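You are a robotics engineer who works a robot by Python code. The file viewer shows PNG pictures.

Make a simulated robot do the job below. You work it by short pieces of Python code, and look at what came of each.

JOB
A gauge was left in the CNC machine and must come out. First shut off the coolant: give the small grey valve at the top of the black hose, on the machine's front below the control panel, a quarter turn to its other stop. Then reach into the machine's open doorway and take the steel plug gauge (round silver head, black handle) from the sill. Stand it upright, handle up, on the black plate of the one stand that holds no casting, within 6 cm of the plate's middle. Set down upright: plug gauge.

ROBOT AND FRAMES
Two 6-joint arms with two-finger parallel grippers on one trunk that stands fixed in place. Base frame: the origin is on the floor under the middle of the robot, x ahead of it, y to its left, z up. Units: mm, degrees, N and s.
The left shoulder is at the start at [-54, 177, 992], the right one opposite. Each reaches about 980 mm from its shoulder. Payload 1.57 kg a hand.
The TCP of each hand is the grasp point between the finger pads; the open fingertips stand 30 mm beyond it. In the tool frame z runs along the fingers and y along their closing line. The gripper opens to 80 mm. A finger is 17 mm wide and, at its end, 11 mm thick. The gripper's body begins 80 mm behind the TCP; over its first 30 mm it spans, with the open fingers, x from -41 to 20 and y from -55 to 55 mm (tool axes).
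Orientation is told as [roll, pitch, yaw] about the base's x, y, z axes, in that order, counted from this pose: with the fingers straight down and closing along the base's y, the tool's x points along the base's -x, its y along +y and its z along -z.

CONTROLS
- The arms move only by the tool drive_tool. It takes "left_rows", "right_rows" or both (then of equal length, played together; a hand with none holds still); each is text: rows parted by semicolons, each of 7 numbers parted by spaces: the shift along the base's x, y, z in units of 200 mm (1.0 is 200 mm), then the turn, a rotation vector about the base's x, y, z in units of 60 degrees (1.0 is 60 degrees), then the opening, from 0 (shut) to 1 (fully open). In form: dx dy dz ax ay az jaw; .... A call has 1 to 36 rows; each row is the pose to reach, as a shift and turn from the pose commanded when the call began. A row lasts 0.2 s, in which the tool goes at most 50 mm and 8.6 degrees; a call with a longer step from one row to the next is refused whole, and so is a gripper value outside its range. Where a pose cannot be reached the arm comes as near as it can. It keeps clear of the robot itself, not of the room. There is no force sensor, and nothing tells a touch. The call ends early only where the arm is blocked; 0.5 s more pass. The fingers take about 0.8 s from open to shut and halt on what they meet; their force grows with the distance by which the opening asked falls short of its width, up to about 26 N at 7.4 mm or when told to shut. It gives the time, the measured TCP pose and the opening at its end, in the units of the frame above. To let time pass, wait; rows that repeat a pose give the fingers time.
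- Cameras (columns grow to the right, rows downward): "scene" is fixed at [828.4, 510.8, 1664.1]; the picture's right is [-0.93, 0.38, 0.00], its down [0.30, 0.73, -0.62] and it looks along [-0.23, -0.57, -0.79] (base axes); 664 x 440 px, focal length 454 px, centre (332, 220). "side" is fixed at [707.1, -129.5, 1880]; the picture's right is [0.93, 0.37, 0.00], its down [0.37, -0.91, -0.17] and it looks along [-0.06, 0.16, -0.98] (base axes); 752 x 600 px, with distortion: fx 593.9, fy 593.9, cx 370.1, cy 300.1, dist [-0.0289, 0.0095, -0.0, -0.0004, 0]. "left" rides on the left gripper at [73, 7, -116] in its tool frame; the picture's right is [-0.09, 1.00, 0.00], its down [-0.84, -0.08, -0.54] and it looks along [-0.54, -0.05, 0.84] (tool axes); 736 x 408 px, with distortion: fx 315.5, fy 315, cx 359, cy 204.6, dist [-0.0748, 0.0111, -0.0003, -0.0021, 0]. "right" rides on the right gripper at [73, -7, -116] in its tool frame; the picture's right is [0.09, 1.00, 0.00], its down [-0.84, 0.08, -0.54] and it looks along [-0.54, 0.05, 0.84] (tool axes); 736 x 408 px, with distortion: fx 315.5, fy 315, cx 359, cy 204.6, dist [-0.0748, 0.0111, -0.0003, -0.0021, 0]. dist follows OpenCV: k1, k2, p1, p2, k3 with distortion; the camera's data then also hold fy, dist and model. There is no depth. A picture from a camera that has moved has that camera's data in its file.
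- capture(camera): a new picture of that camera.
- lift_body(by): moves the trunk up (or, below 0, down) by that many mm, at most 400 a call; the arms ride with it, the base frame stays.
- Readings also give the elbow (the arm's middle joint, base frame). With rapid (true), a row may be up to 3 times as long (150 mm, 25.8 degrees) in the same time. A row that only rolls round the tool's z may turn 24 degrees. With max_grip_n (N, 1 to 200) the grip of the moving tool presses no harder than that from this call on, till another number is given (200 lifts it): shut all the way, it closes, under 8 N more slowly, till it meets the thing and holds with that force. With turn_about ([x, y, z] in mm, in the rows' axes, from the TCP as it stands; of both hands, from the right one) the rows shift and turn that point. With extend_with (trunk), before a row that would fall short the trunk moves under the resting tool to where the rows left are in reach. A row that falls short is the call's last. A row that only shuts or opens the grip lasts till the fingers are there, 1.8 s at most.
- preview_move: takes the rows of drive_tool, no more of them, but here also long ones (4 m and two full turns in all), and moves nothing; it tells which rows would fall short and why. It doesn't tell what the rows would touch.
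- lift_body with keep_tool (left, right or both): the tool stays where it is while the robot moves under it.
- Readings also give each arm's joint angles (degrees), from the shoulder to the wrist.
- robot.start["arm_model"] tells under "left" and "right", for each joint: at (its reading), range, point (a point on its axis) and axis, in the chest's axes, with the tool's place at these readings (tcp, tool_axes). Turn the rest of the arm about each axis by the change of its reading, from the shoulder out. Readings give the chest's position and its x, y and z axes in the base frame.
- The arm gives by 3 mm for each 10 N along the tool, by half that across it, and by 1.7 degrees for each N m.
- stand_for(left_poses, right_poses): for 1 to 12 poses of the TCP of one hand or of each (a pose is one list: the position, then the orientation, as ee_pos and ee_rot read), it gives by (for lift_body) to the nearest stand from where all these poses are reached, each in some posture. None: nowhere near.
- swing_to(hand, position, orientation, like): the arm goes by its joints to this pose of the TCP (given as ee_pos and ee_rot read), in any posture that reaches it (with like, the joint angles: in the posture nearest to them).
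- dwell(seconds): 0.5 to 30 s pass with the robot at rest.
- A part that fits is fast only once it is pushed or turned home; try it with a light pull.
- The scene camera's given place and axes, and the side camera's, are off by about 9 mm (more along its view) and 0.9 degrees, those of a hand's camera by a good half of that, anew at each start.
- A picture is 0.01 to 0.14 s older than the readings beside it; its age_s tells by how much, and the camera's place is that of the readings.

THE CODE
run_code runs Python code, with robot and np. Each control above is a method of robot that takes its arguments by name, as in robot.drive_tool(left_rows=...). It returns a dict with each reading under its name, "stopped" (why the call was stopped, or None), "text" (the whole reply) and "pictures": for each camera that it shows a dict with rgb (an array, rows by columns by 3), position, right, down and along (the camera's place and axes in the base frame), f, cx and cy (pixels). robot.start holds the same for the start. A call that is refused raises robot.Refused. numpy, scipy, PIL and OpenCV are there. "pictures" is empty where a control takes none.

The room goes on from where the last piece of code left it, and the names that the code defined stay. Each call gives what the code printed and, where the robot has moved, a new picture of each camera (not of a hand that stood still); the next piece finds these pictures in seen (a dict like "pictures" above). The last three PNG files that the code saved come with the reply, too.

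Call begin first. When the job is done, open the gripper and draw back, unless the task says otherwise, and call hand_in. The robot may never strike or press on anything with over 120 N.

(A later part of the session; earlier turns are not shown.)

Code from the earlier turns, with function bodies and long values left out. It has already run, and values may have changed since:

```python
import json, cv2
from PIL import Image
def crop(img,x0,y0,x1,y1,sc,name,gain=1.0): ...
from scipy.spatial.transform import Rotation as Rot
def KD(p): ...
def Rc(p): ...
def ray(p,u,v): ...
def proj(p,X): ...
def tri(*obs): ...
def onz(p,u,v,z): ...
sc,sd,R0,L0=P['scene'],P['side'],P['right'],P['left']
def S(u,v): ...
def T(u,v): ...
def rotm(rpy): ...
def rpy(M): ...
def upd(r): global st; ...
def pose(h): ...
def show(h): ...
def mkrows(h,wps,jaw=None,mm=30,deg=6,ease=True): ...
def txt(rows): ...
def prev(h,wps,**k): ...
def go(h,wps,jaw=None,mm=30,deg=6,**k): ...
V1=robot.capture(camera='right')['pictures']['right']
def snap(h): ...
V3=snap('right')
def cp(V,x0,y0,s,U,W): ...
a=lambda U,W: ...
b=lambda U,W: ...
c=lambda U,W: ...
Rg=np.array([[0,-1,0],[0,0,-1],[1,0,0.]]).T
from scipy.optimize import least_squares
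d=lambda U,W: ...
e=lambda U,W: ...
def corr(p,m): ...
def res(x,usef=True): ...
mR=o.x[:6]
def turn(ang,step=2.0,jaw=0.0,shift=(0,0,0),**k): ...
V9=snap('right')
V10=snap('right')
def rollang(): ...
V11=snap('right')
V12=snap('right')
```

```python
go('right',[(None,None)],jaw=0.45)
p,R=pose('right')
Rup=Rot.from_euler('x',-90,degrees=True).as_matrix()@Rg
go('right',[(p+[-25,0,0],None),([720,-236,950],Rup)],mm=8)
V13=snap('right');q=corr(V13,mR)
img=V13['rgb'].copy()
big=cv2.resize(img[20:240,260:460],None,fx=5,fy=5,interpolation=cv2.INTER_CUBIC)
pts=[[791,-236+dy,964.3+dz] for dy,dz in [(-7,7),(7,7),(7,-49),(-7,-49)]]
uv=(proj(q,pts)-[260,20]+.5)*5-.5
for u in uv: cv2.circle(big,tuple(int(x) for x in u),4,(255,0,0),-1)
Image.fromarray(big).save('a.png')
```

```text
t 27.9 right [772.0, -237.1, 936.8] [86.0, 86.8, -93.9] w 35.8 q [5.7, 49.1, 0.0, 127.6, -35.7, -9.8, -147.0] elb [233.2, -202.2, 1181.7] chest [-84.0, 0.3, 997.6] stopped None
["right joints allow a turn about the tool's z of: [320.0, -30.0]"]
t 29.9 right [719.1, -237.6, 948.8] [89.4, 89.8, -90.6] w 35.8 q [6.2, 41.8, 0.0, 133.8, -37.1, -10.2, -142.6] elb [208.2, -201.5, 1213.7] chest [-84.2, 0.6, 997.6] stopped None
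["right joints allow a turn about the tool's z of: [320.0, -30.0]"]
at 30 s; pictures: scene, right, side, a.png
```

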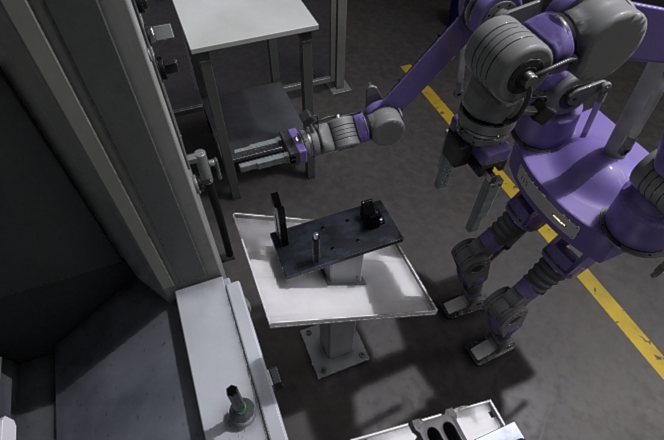

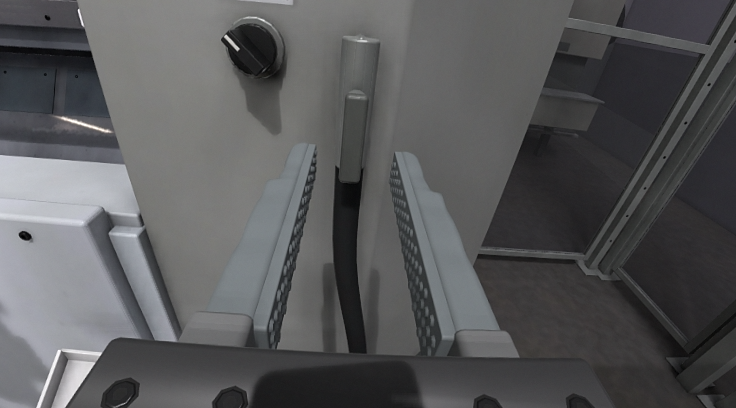

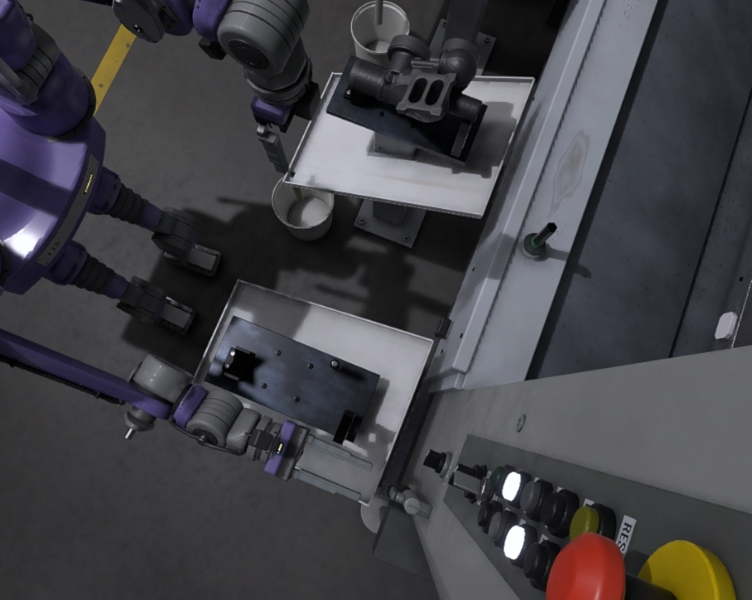

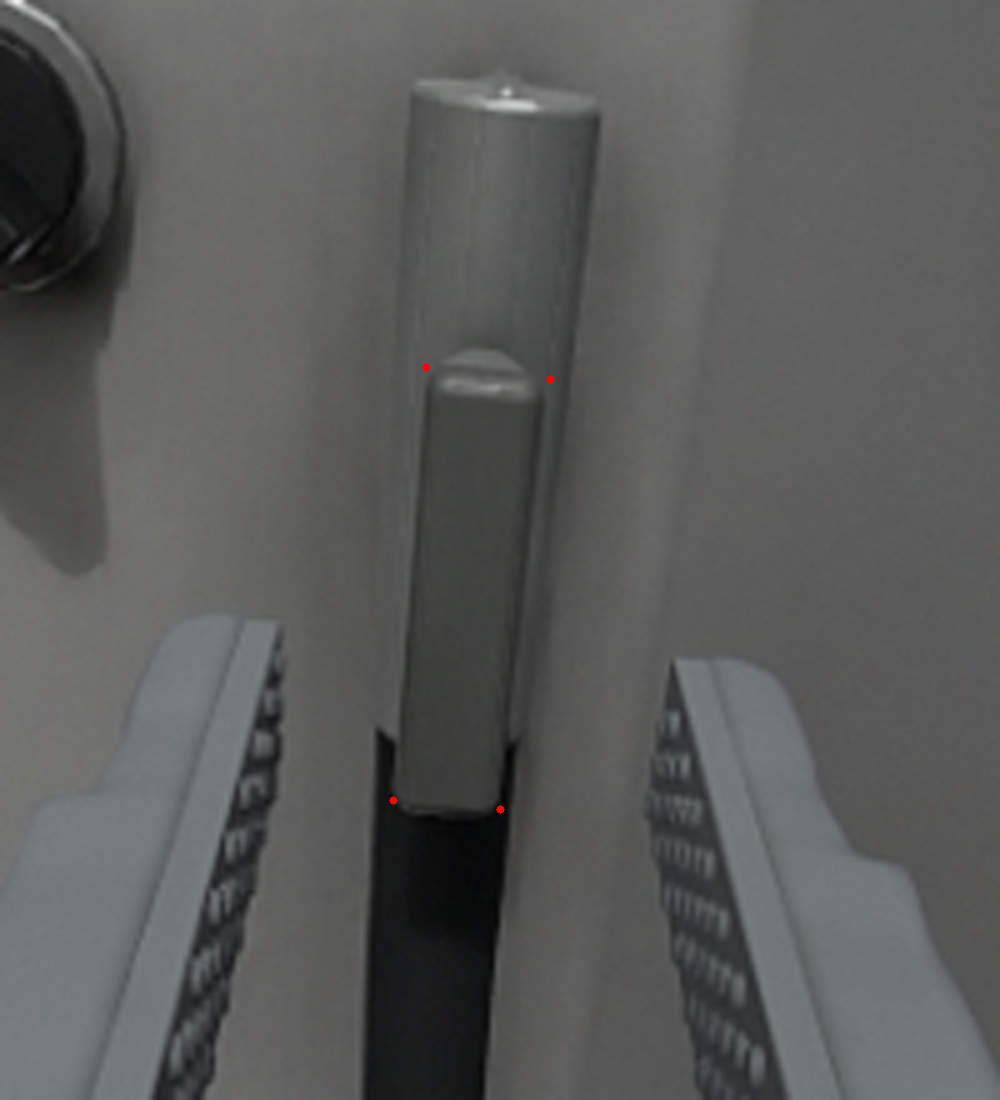

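```python
go('right',[([690,-240,985],None),([620,-260,1040],None)],jaw=1.0,mm=25,max_grip_n=200)
r=upd(robot.swing_to(hand='right',position=[540,-250,1010],orientation=[0,0,0],like=[8,20,0,95,0,82,-8]));show('right')
W1=snap('right')
for pit in (-30,-45,-55,-60,-70):
    print(pit,robot.stand_for(left_poses=[[884,246,925,0,pit,4],[884,246,975,0,pit,4]])['text'],robot.stand_for(left_poses=[[545,-140,785,0,pit,-28]])['text'],robot.stand_for(left_poses=[[884,246,925,0,pit,4],[884,246,975,0,pit,4],[545,-140,785,0,pit,-28]])['text'])
```

```text
t 31.5 right [620.5, -257.7, 1043.3] [54.9, 89.8, -125.1] w 80.0 q [10.4, 19.3, 0.0, 131.4, -52.1, -13.1, -127.4] elb [102.7, -197.1, 1296.4] chest [-84.0, 0.5, 997.6] stopped None
["right joints allow a turn about the tool's z of: [300.0, -40.0]"]
t 34.6 right [539.0, -249.1, 1010.8] [0.0, 0.3, 0.1] w 80.0 q [7.5, 24.5, 0.0, 88.7, 1.0, 82.1, -7.7] elb [129.4, -195.0, 1281.9] chest [-83.9, 0.5, 997.7] stopped None
-30 by: None by: 0.0 by: None
-45 by: None by: 0.0 by: None
-55 by: None by: 0.0 by: None
-60 by: None by: 0.0 by: None
-70 by: None by: 0.0 by: None
at 35 s; pictures: scene, right, side
```

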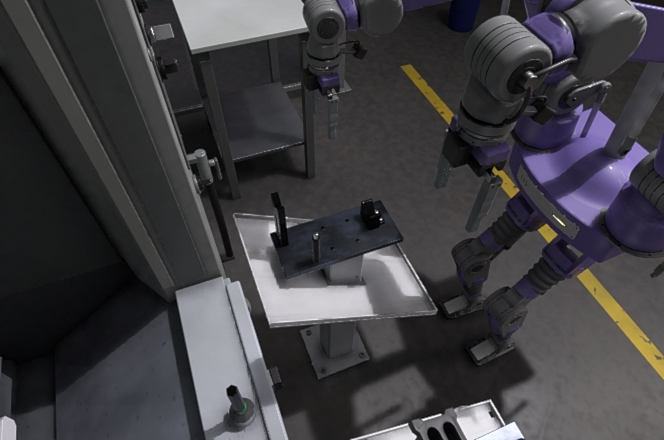

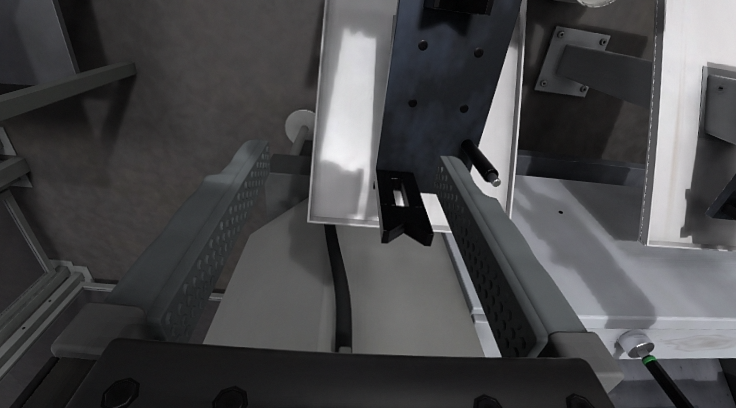

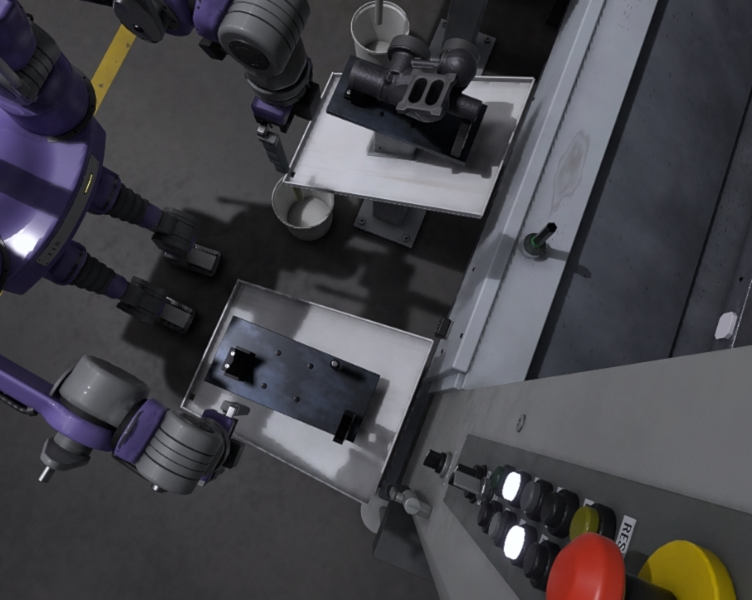

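```python
go('right',[([500,-140,930],rotm([0,15,0]))])
W2=snap('right')
go('right',[([500,-300,930],rotm([0,10,0]))])
W3=snap('right')
for z in (900,925,945,975):
  for pit in (-70,-75,-80,-85,-90,-95):
    print(z,pit,robot.stand_for(left_poses=[[884,246,z,0,pit,4]])['text'],end=' | ')
  print()
Image.fromarray(cv2.resize((255*(W2['rgb']/255)**(1/1.5)).astype(np.uint8),None,fx=2,fy=2,interpolation=cv2.INTER_CUBIC)).save('a.png')
Image.fromarray(cv2.resize((255*(W3['rgb']/255)**(1/1.5)).astype(np.uint8),None,fx=2,fy=2,interpolation=cv2.INTER_CUBIC)).save('b.png')
Image.fromarray(cv2.resize((255*(W1['rgb']/255)**(1/1.5)).astype(np.uint8),None,fx=2,fy=2,interpolation=cv2.INTER_CUBIC)).save('c.png')
```

```text
t 36.1 right [498.5, -140.1, 928.4] [0.0, 14.4, 0.1] w 80.0 q [-3.6, 30.0, 0.0, 101.6, 0.4, 96.2, 3.5] elb [157.2, -166.4, 1265.7] chest [-84.1, 0.5, 997.7] stopped None
["right joints allow a turn about the tool's z of: [160.0, -170.0]"]
t 37.8 right [503.2, -300.1, 930.0] [-0.1, 10.7, 0.0] w 80.0 q [12.2, 29.9, 0.0, 101.0, -0.6, 92.4, -12.2] elb [157.5, -211.6, 1263.0] chest [-84.0, 0.5, 997.7] stopped None
["right joints allow a turn about the tool's z of: [180.0, -160.0]"]
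900 -70 by: None | 900 -75 by: None | 900 -80 by: None | 900 -85 by: None | 900 -90 by: None | 900 -95 by: None | 
925 -70 by: None | 925 -75 by: None | 925 -80 by: None | 925 -85 by: None | 925 -90 by: None | 925 -95 by: None | 
945 -70 by: None | 945 -75 by: None | 945 -80 by: None | 945 -85 by: None | 945 -90 by: None | 945 -95 by: None | 
975 -70 by: None | 975 -75 by: None | 975 -80 by: None | 975 -85 by: None | 975 -90 by: 0.0 | 975 -95 by: None |
at 38 s; pictures: scene, right, side, a.png, b.png, c.png
```

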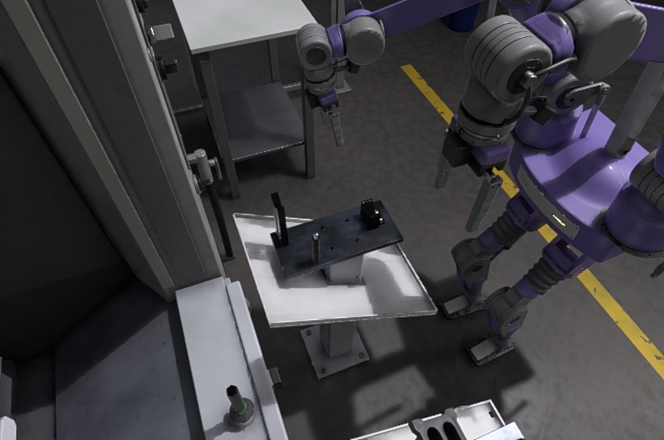

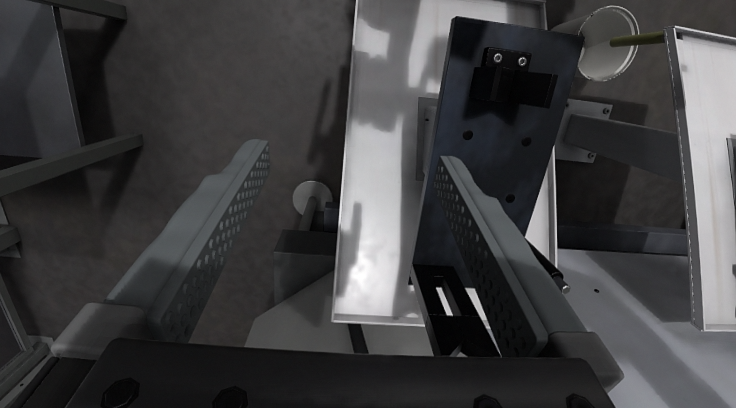

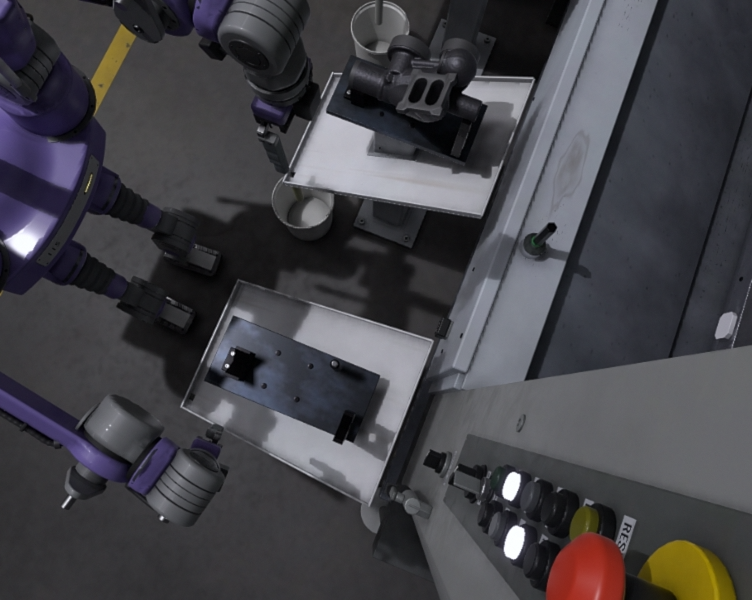

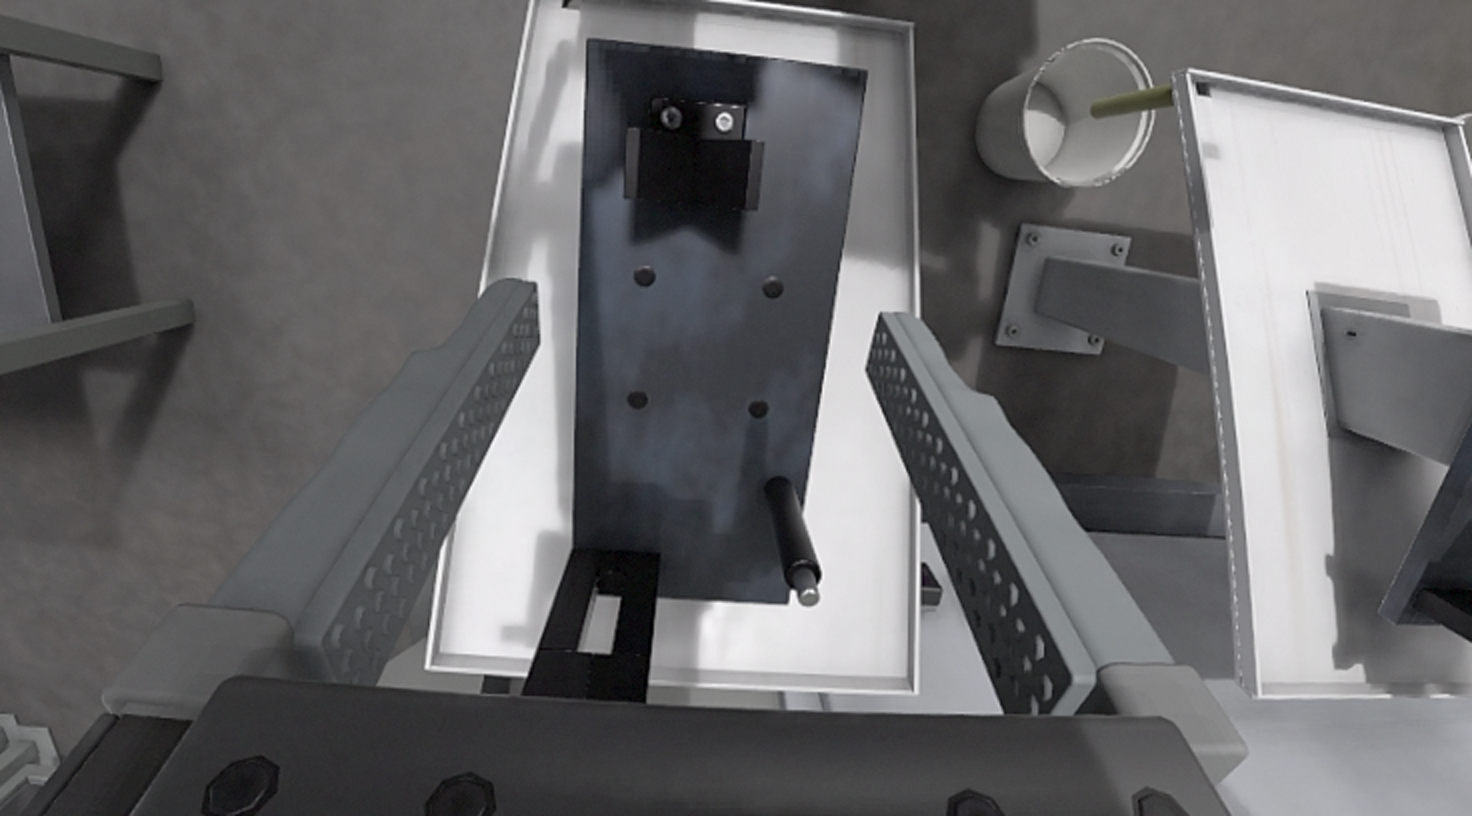

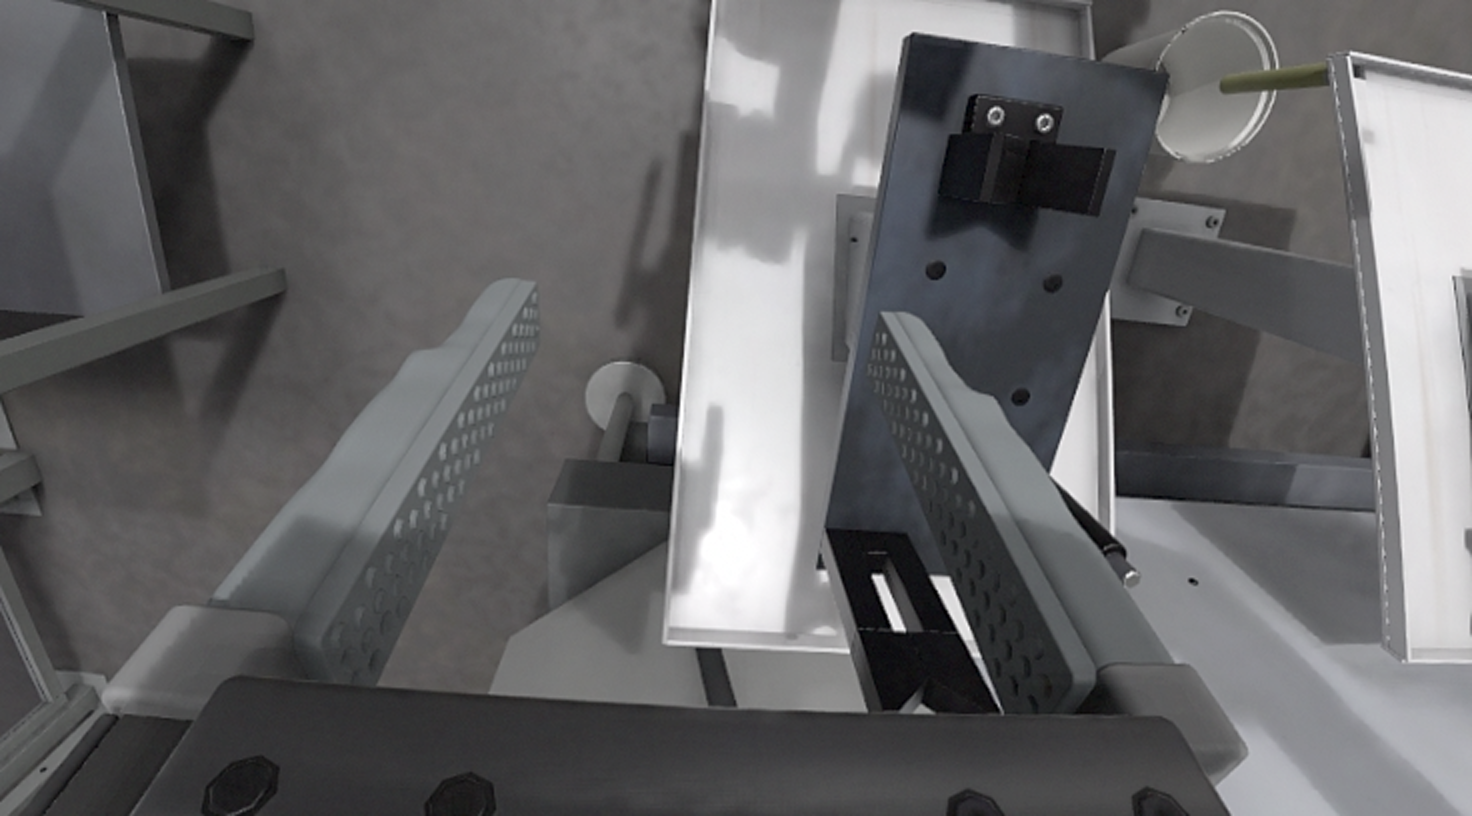

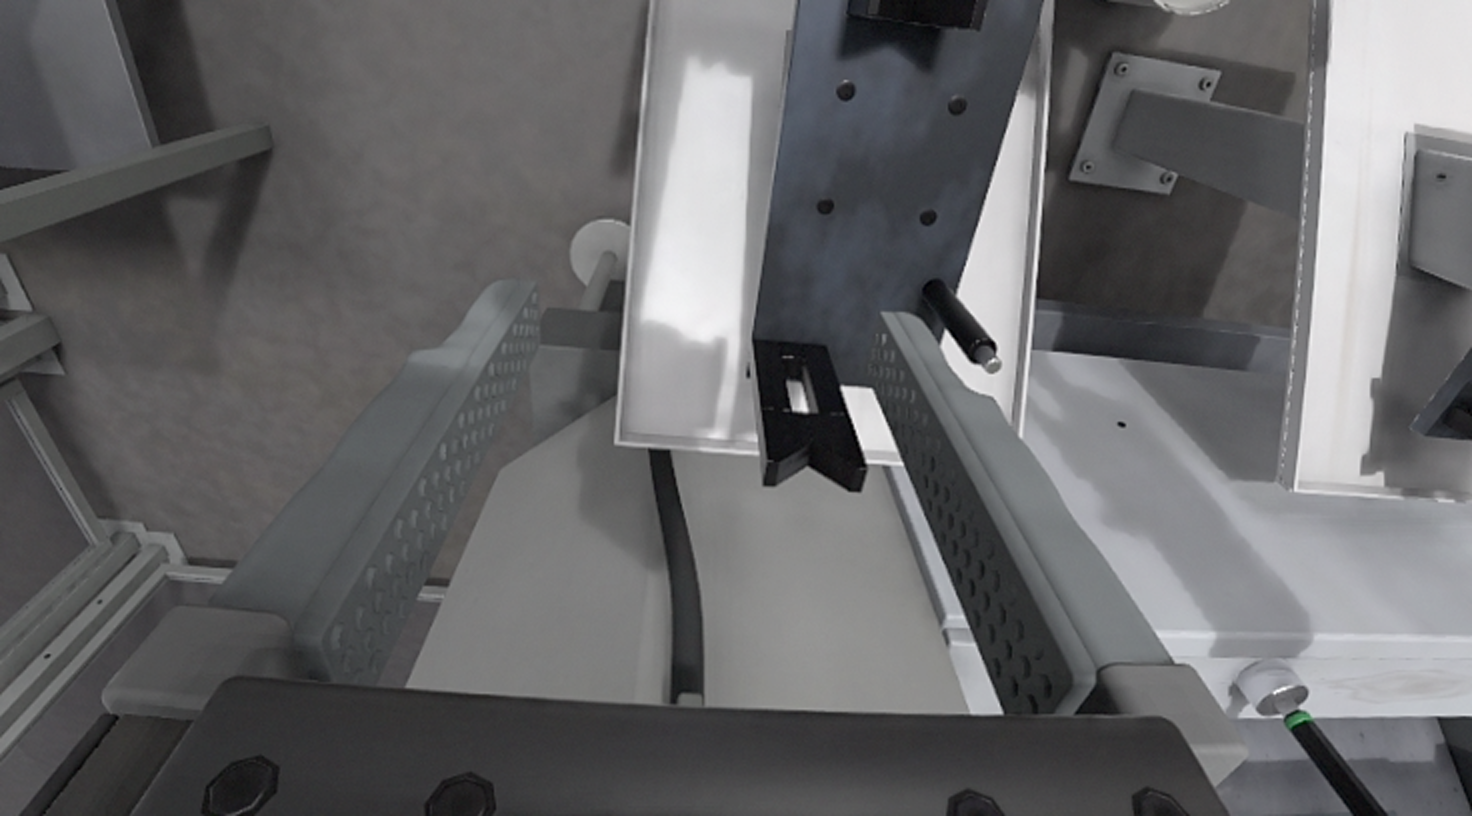

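```python
R0['tcp']=np.array(robot.start['right_ee_pos']);R0['Rt']=rotm(robot.start['right_ee_rot'])
w1=lambda U,W:cp(W1,0,0,2,U,W);w2=lambda U,W:cp(W2,0,0,2,U,W);w3=lambda U,W:cp(W3,0,0,2,U,W)
pf={'h1':[w2(644,276),w3(935,270),w1(846,90)],'h2':[w2(772,287),w3(1052,283),w1(957,105)],
'h3':[w2(637,400),w1(825,206)],'h4':[w2(758,409),w3(1020,396),w1(928,217)],
'c1':[w2(587,39),w3(912,33)],'c2':[w2(868,71),w3(1169,72)],'pin':[w2(809,596),w3(1132,578),w1(993,365)],
'vb1':[w2(757,209),w3(1100,215)],'blt':[w2(724,121),w3(1044,122)]}
for k,v in pf.items(): print(k,*tri(*[(corr(p,mR),u,w) for p,u,w in v]))
print(onz(corr(W2,mR),*w2(788,603)[1:],688))
def maxx(z,pit,y=246):
    lo,hi=700,950
    for i in range(7):
        m=(lo+hi)/2
        if robot.stand_for(left_poses=[[m,y,z,0,pit,4]])['by'] is None: hi=m
        else: lo=m
    return round(lo),robot.stand_for(left_poses=[[lo,y,z,0,pit,4]])['by']
for z in (925,):
    for pit in (-45,-60,-70,-80,-90): print(z,pit,maxx(z,pit))
```

```text
h1 [ 505.9 -169.3  706.5] [0.8 0.4 1.2]
h2 [ 505.7 -100.2  707.7] [1.  0.4 1.3]
h3 [ 576.7 -169.2  705.3] [0.9 0.9]
h4 [575.4 -99.6 707.2] [0.5 0.9 1.2]
c1 [ 391.8 -204.3  704.1] [0.3 0.3]
c2 [391.  -63.7 703.6] [0.9 0.9]
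pin [623.2 -82.2 819. ] [1.1 0.6 1.4]
vb1 [ 464.2 -118.3  762.2] [0. 0.]
blt [ 425.1 -134.5  720.5] [0.2 0.2]
[720.6 -60.  688. ]
925 -45 (813, 0.0)
925 -60 (852, 0.0)
925 -70 (870, 0.0)
925 -80 (880, 0.0)
925 -90 (880, 0.0)
at 38 s; pictures: scene, side
```

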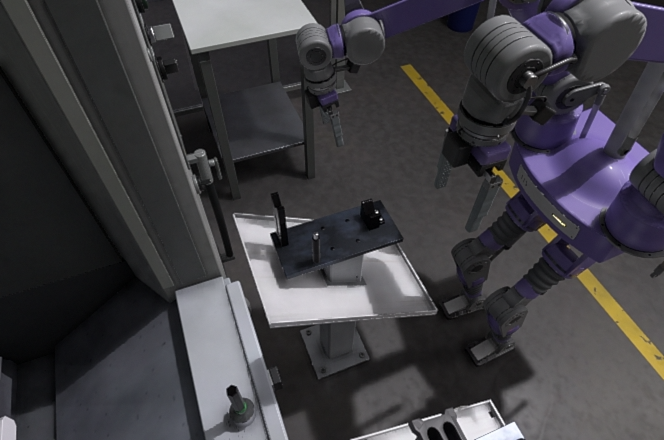

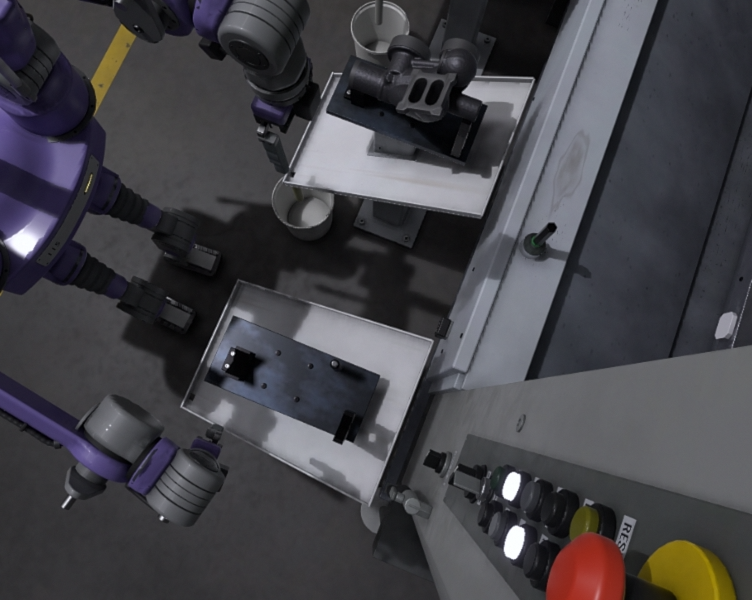

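```python
print('green',tri((corr(W1,mR),*w1(1298,718)[1:]),(corr(V3,mR),544,157),(corr(R0,mR),620,309.5),(corr(V1,mR),716,153.5)))
print('table',onz(sc,192,51,750),onz(sc,315,25,750),onz(sc,237,196,0),onz(sc,310,176,0))
print('casting',tri((sd,425,95),(L0,565,160)), tri((sd,445,83),(L0,545,135)))
wr=[([480,-350,900],rotm([0,-20,35])),([470,-340,815],rotm([0,-40,70]))]
prev('right',wr)
wl=[([600,200,1080],rotm([0,-40,2])),([720,236,940],rotm([0,-60,4]))]
prev('left',wl)
```

```text
green (array([874.7, 244.7, 878. ]), array([1.1, 2.5, 2.6, 3.2]))
table [  732.3 -1057.7   750. ] [  257.4 -1057.1   750. ] [  707.  -1004.2     0. ] [ 332.  -994.9    0. ]
casting (array([595.7, 407.8, 922.5]), array([7.4, 7.4])) (array([613. , 476.1, 808.4]), array([21.7, 21.7]))
every row is in reach
every row is in reach
at 38 s; pictures: scene, side
```

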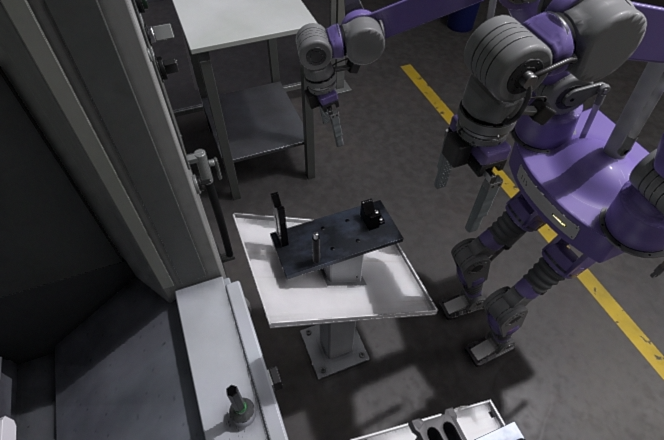

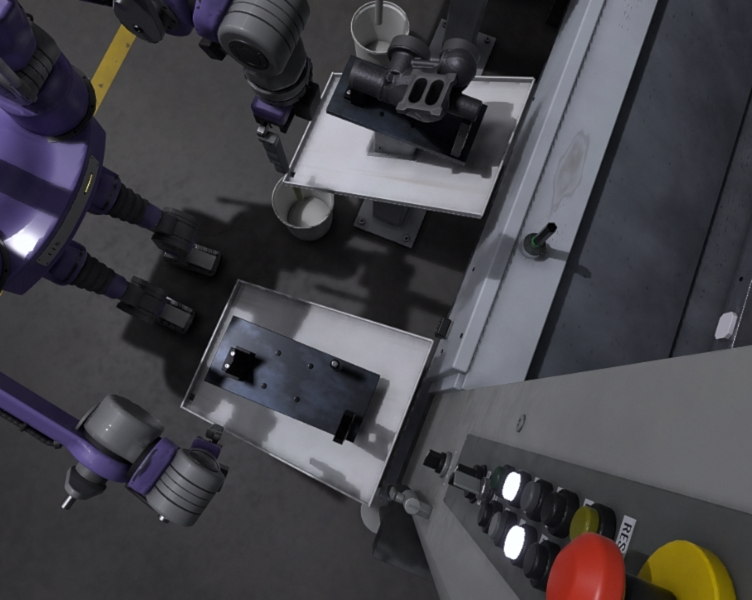

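```python
go('right',wr)
O1=snap('right')
go('left',wl)
G1=snap('left')
Image.fromarray(cv2.resize((255*(G1['rgb']/255)**(1/1.3)).astype(np.uint8),None,fx=2,fy=2,interpolation=cv2.INTER_CUBIC)).save('a.png')
print(proj(G1,[875,245,878]))
```

```text
t 41.2 right [468.9, -341.2, 816.1] [0.1, -40.6, 69.6] w 80.0 q [32.4, 39.4, 0.0, 130.9, 43.9, 92.7, -103.8] elb [165.2, -292.5, 1229.5] chest [-83.8, 0.2, 997.7] stopped None
["right joints allow a turn about the tool's z of: [270.0, -60.0]"]
t 44.6 left [720.5, 235.9, 941.5] [0.2, -60.1, 3.9] w 79.9 q [4.7, 33.5, 0.0, 117.3, 2.5, 21.8, -2.1] elb [172.4, 190.6, 1246.2] chest [-84.3, 0.4, 997.6] stopped None
["left joints allow a turn about the tool's z of: [170.0, -170.0]"]
[[356.7 125.3]]
at 45 s; pictures: scene, right, left, side, a.png
```

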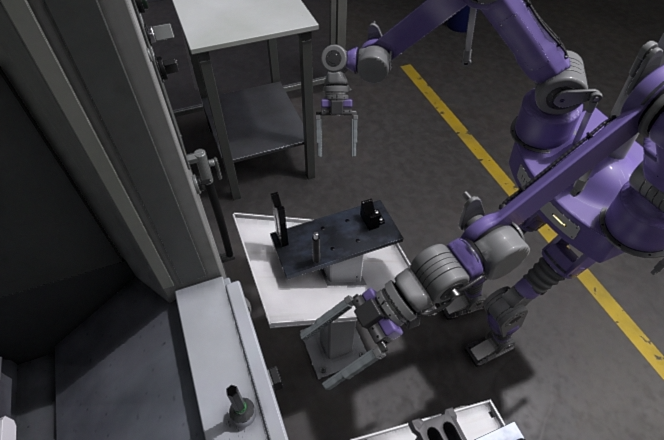

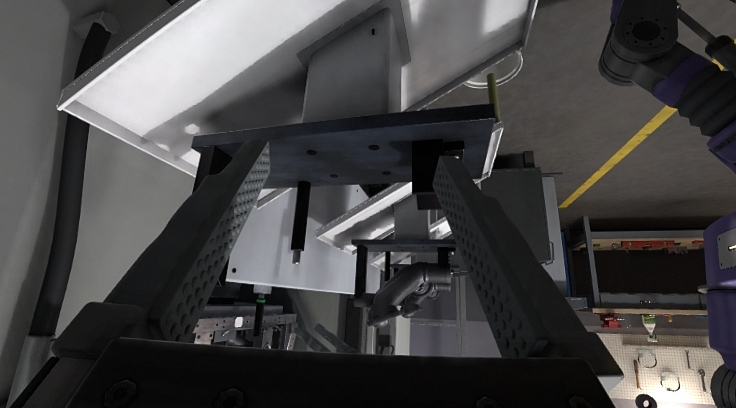

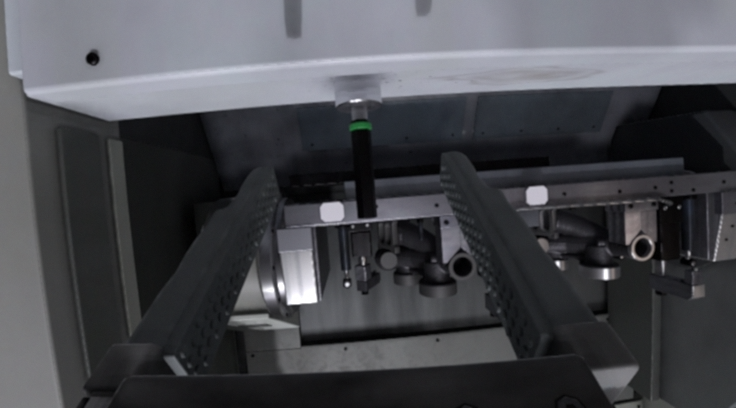

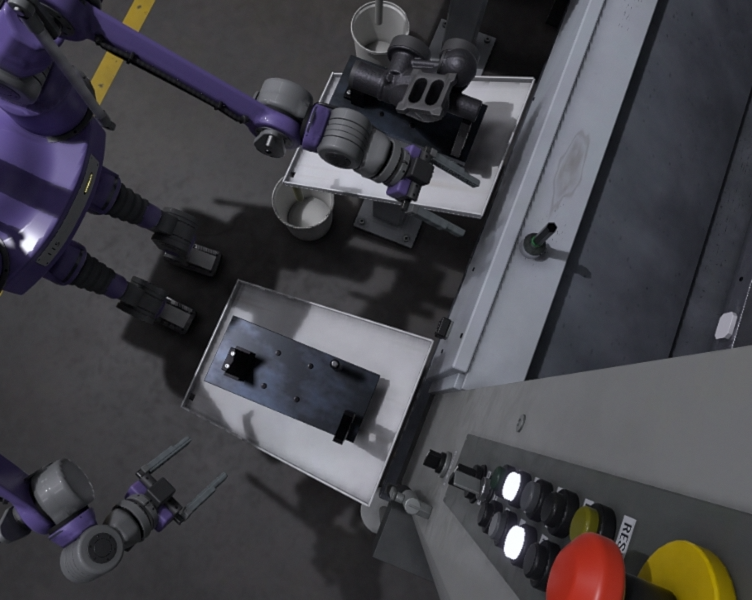

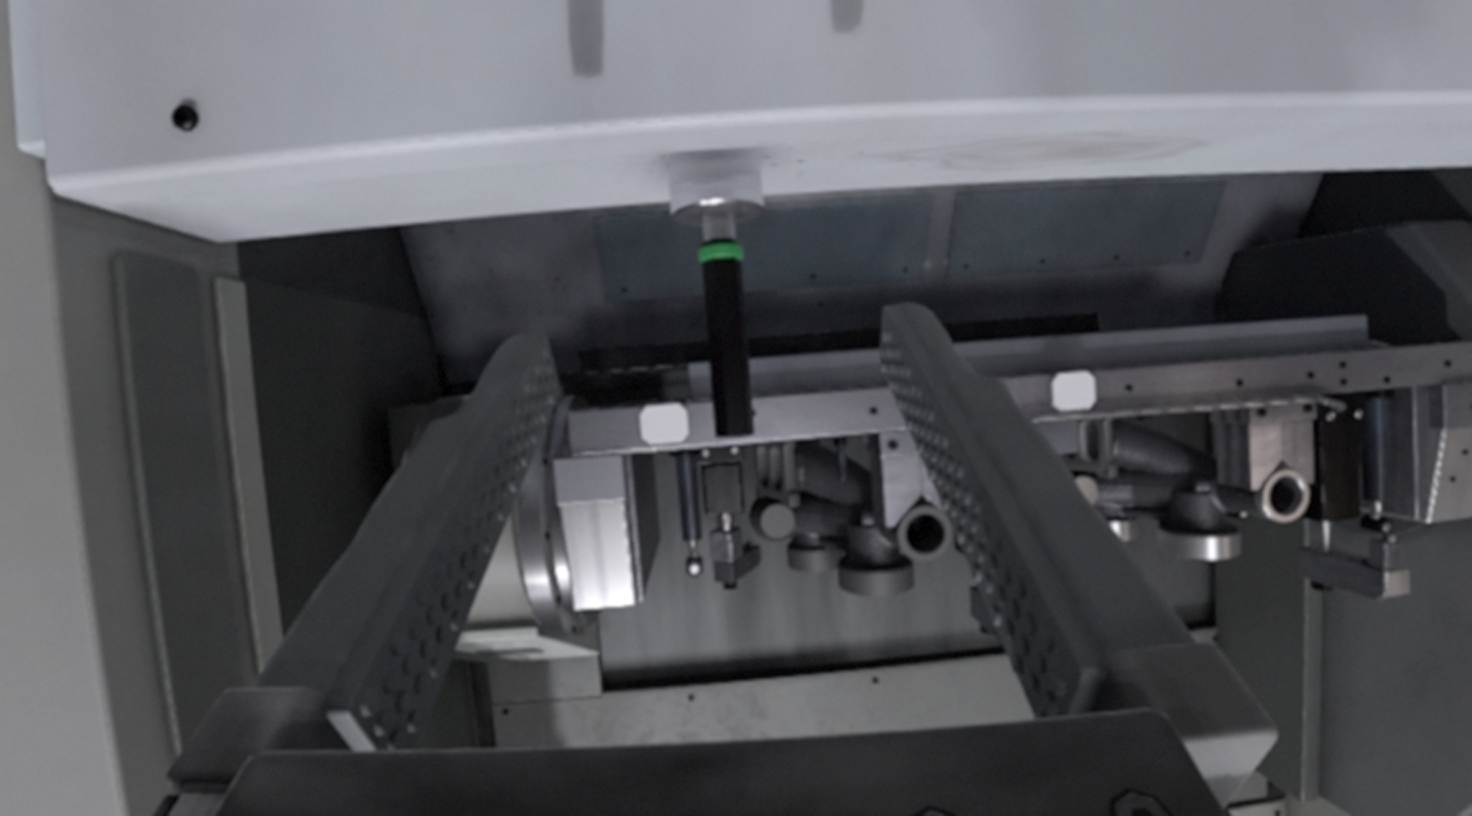

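```python
go('left',[([780,175,945],rotm([0,-55,32]))])
G2=snap('left')
Rr=rotm([0,-65,4])@Rot.from_euler('z',-80,degrees=True).as_matrix()
go('left',[([760,215,945],Rr)],deg=7)
G3=snap('left')
go('left',[([790,240,930],rotm([0,-66,4]))],deg=7)
G4=snap('left')
for V in (G1,G2,G3,G4): print(proj(V,[[875,245,830],[875,245,960]]))
def pair(items,name,gain=1.4):
    ims=[]
    for V,x0,y0,x1,y1,s in items:
        a_=(255*(V['rgb'][y0:y1,x0:x1]/255.)**(1/gain)).astype(np.uint8)
        ims.append(cv2.resize(a_,None,fx=s,fy=s,interpolation=cv2.INTER_CUBIC))
    Image.fromarray(np.hstack(ims)).save(name)
pair([(G1,260,60,470,250,5)],'a.png')
Image.fromarray(cv2.resize(G2['rgb'],None,fx=2,fy=2,interpolation=cv2.INTER_CUBIC)).save('b.png')
Image.fromarray(cv2.resize(G3['rgb'],None,fx=2,fy=2,interpolation=cv2.INTER_CUBIC)).save('c.png')
```

```text
t 46.0 left [779.2, 173.5, 944.3] [0.0, -54.9, 32.2] w 79.9 q [-8.4, 48.7, 0.0, 99.5, -49.1, 45.9, 63.9] elb [231.6, 137.7, 1179.9] chest [-83.9, 0.5, 997.7] stopped None
["left joints allow a turn about the tool's z of: [230.0, -110.0]"]
t 48.6 left [760.5, 216.0, 945.7] [-64.9, -9.1, 89.8] w 79.9 q [2.4, 39.0, 0.0, 115.1, -5.3, 16.7, 86.0] elb [197.8, 186.8, 1226.7] chest [-84.0, 0.4, 997.7] stopped None
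["left joints allow a turn about the tool's z of: [260.0, -90.0]"]
t 51.7 left [789.1, 240.4, 928.6] [0.3, -65.9, 3.6] w 79.9 q [4.6, 45.1, 0.0, 113.2, 2.8, 16.0, -2.5] elb [221.3, 193.9, 1199.7] chest [-84.0, 0.4, 997.6] stopped None
["left joints allow a turn about the tool's z of: [170.0, -170.0]"]
[[352.4  73.3]
 [363.9 213.9]]
[[366.3  70.2]
 [378.9 227.1]]
[[427.7 110.4]
 [287.1 171.6]]
[[346.4  36.6]
 [362.9 226.2]]
at 52 s; pictures: scene, left, side, a.png, b.png, c.png
```

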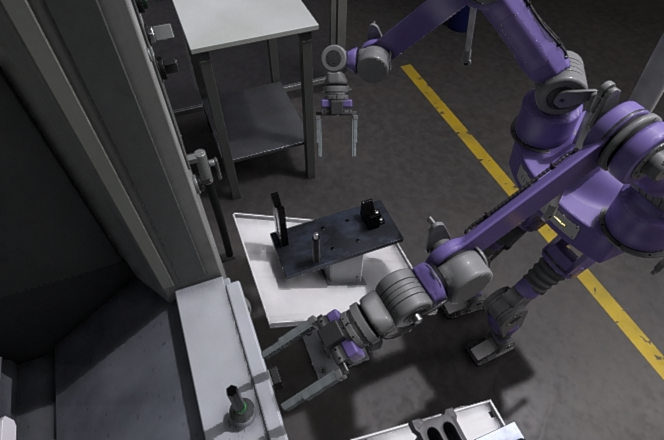

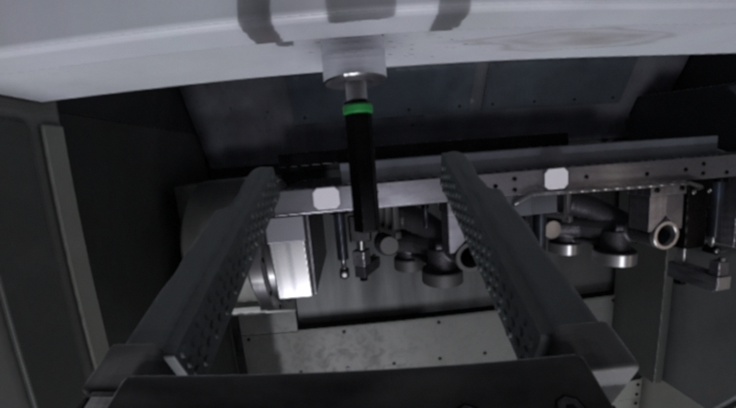

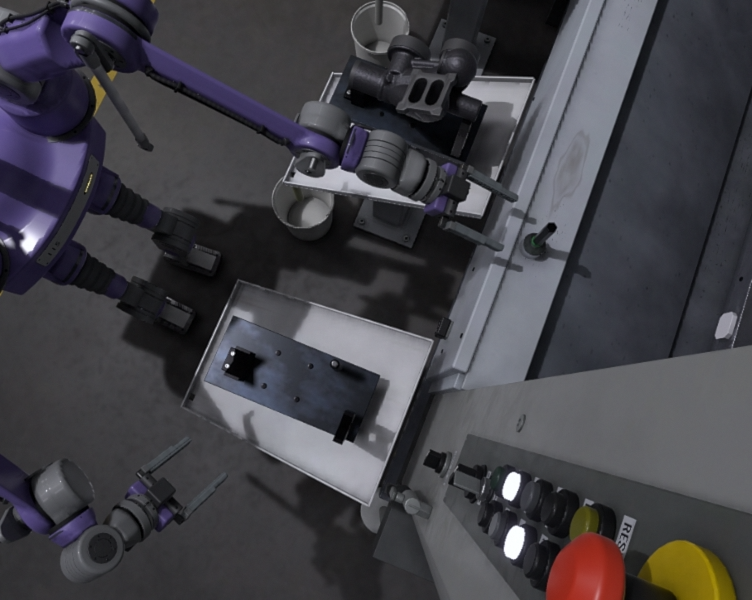

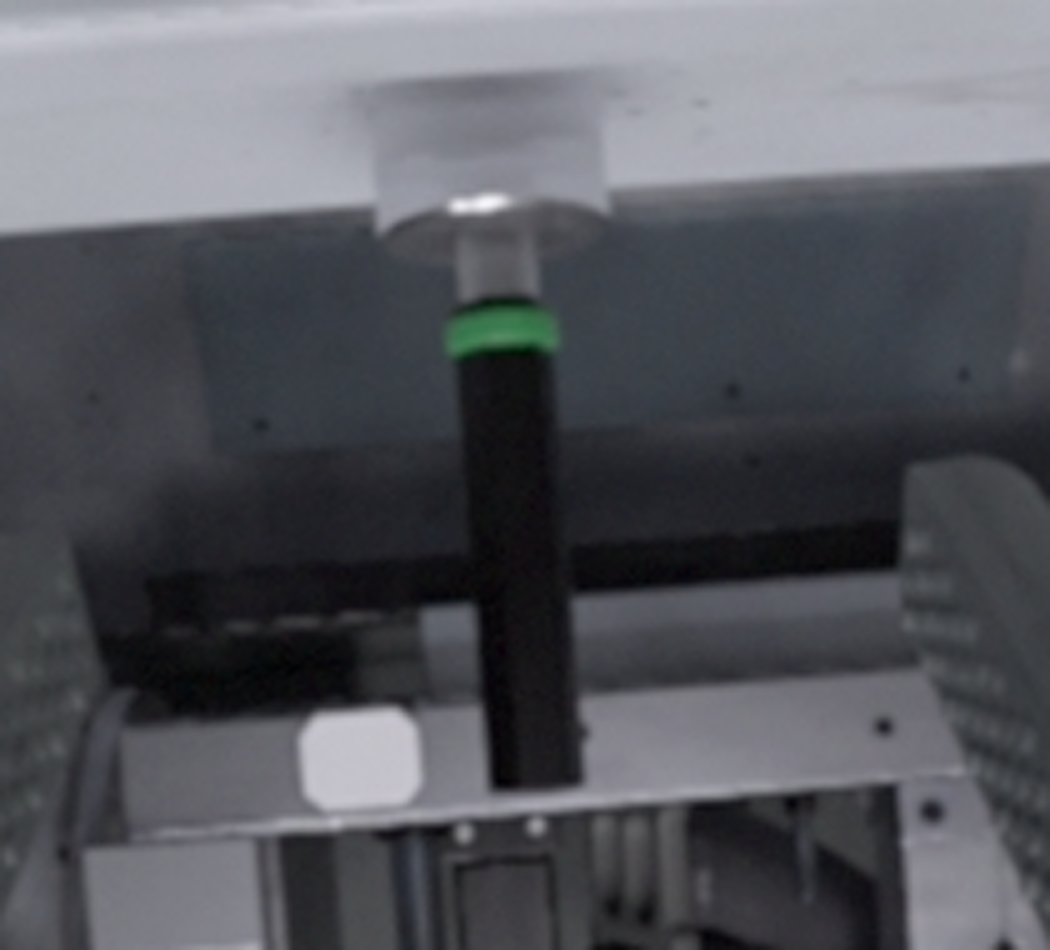

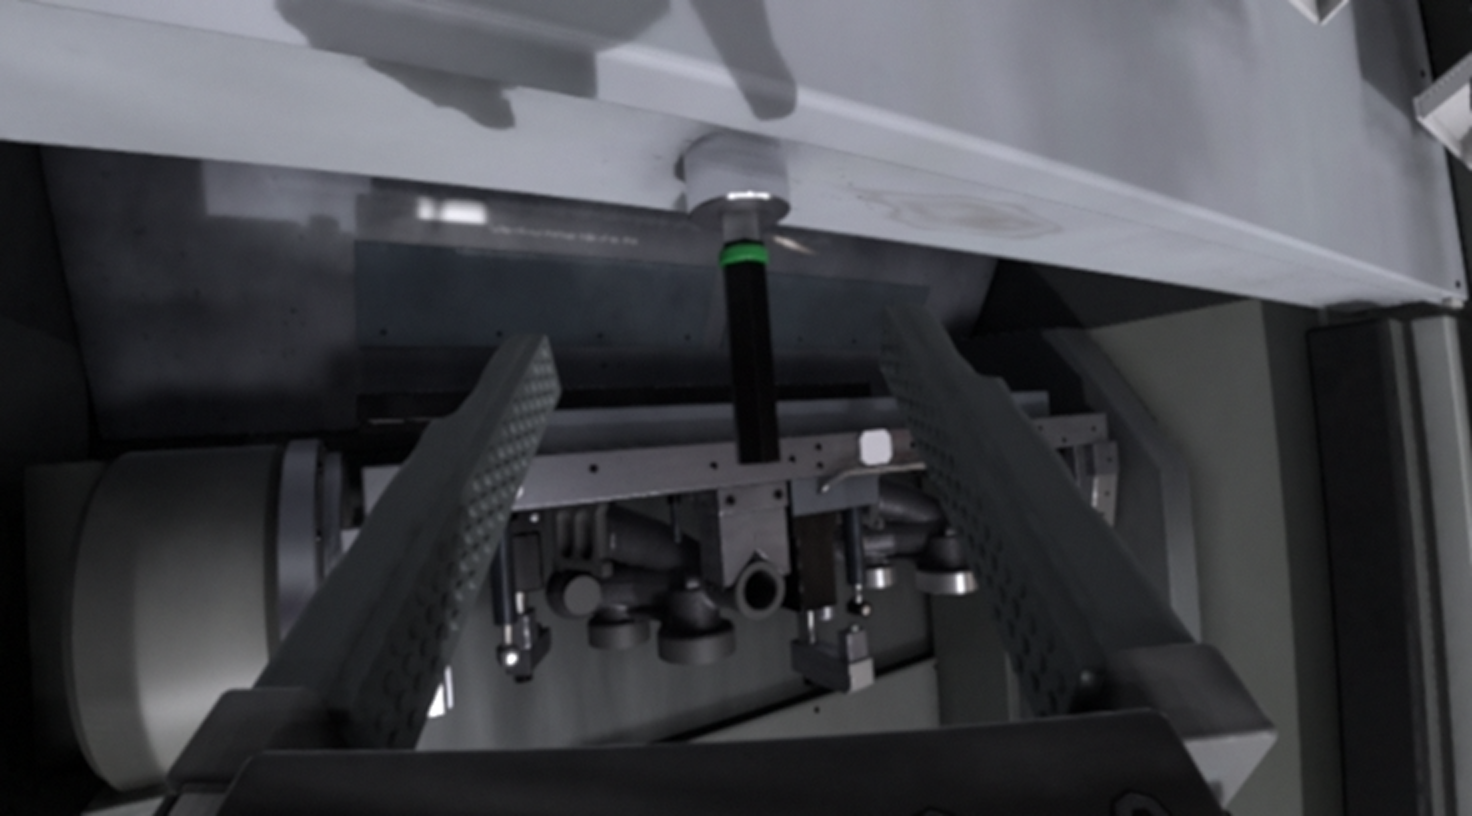

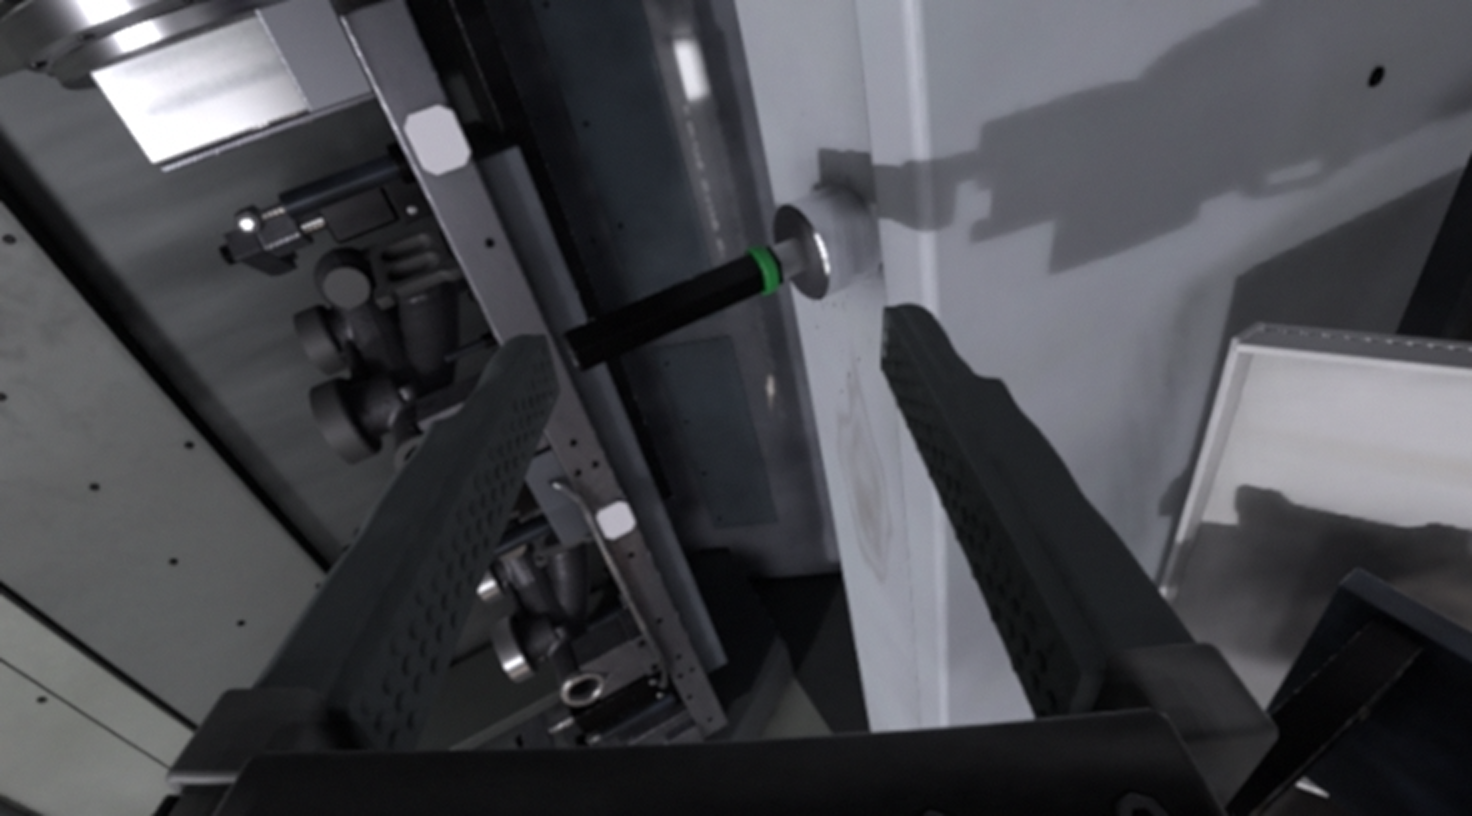

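```python
def greenc(V):
    im=V['rgb'].astype(float);g=im[...,1]-np.maximum(im[...,0],im[...,2]);m=np.clip(g-12,0,None)
    n,lab,stt,_=cv2.connectedComponentsWithStats((g>20).astype(np.uint8));i=1+np.argmax(stt[1:,4])
    mk=cv2.dilate((lab==i).astype(np.uint8),np.ones((3,3)))*m
    yy,xx=np.mgrid[:im.shape[0],:im.shape[1]];return (V,(mk*xx).sum()/mk.sum(),(mk*yy).sum()/mk.sum())
def blob(V,u,v,r=22,th=150):
    im=V['rgb'].astype(float).mean(2);x0,y0=int(u)-r,int(v)-r
    sub=im[y0:y0+2*r,x0:x0+2*r];n,lab,stt,cen=cv2.connectedComponentsWithStats((sub>th).astype(np.uint8));i=lab[r,r]
    return (V,x0+cen[i][0],y0+cen[i][1])
g1=lambda U,W:cp(G1,260,60,5,U,W);g2=lambda U,W:cp(G2,0,0,2,U,W);g3=lambda U,W:cp(G3,0,0,2,U,W)
fl={'green':[greenc(V) for V in (G1,G2,G3,G4)],
'top':[g1(536,783),g2(758,461),g3(576,350),(G4,365.7,232)],
'headtop':[g1(497,229),g2(738,212),g3(803,251),(G4,355,80)],
'pad1':[blob(G1,332,211),blob(G3,218,70,30),blob(G4,326,198)],
'pad2':[blob(G1,537,195),blob(G2,437,223),blob(G3,308,260),blob(G4,556,178)]}
fingL=[(g2(546,335),1,-39.95),(g2(562,386),-1,-39.95),(g3(886,308),1,39.95),(g3(882,370),-1,39.95)]
nl=list(fl)
def resL(x,usef=True):
    m=x[:6];r=list(m[:3]/4)+list(m[3:]/0.5)
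    for i,k in enumerate(nl):
        X=x[6+3*i:9+3*i]
        for p,u,v in fl[k]:
            Y=X
            if k=='green':
                dd=p['position']-X;dd[2]=0;Y=X+7*dd/np.linalg.norm(dd)
            r+=list((proj(corr(p,m),Y)[0]-[u,v])/0.7)
    if usef:
        for (p,u,v),sx,y in fingL:
            X=p['tcp']+p['Rt']@np.array([sx*8.1,y+np.sign(y)*1.0,29.85])
            r+=list((proj(corr(p,m),X)[0]-[u,v])/2.0)
    return np.array(r)
x0=np.r_[np.zeros(6),np.concatenate([tri(*fl[k])[0] for k in nl])]
for uf in (False,True):
    o=least_squares(resL,x0,args=(uf,));print('cost',o.cost,len(o.fun),np.round(o.x[:6],2).tolist())
    for i,k in enumerate(nl): print(k,o.x[6+3*i:9+3*i])
mL=o.x[:6];print(o.fun[-8:])
pair([(G4,290,20,430,250,5)],'a.png',1.8)
```

```text
cost 13.706502128021102 44 [0.37, -0.83, 3.0, -0.03, 0.31, -0.07]
green [879.1 248.  876.2]
top [877.6 246.2 959.9]
headtop [881.6 248.  855.1]
pad1 [1185.   194.2  970.3]
pad2 [1187.9  600.6  971. ]
cost 15.751963217005796 52 [-0.24, -0.98, 4.39, 0.01, 0.32, -0.26]
green [879.  247.9 876.4]
top [877.6 246.5 959.5]
headtop [881.5 247.9 855.3]
pad1 [1183.5  195.1  970.2]
pad2 [1185.7  599.1  969.6]
[ 0.5  0.   0.1  1.4 -0.3 -0.2 -0.1 -1.1]
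at 52 s; pictures: a.png
```

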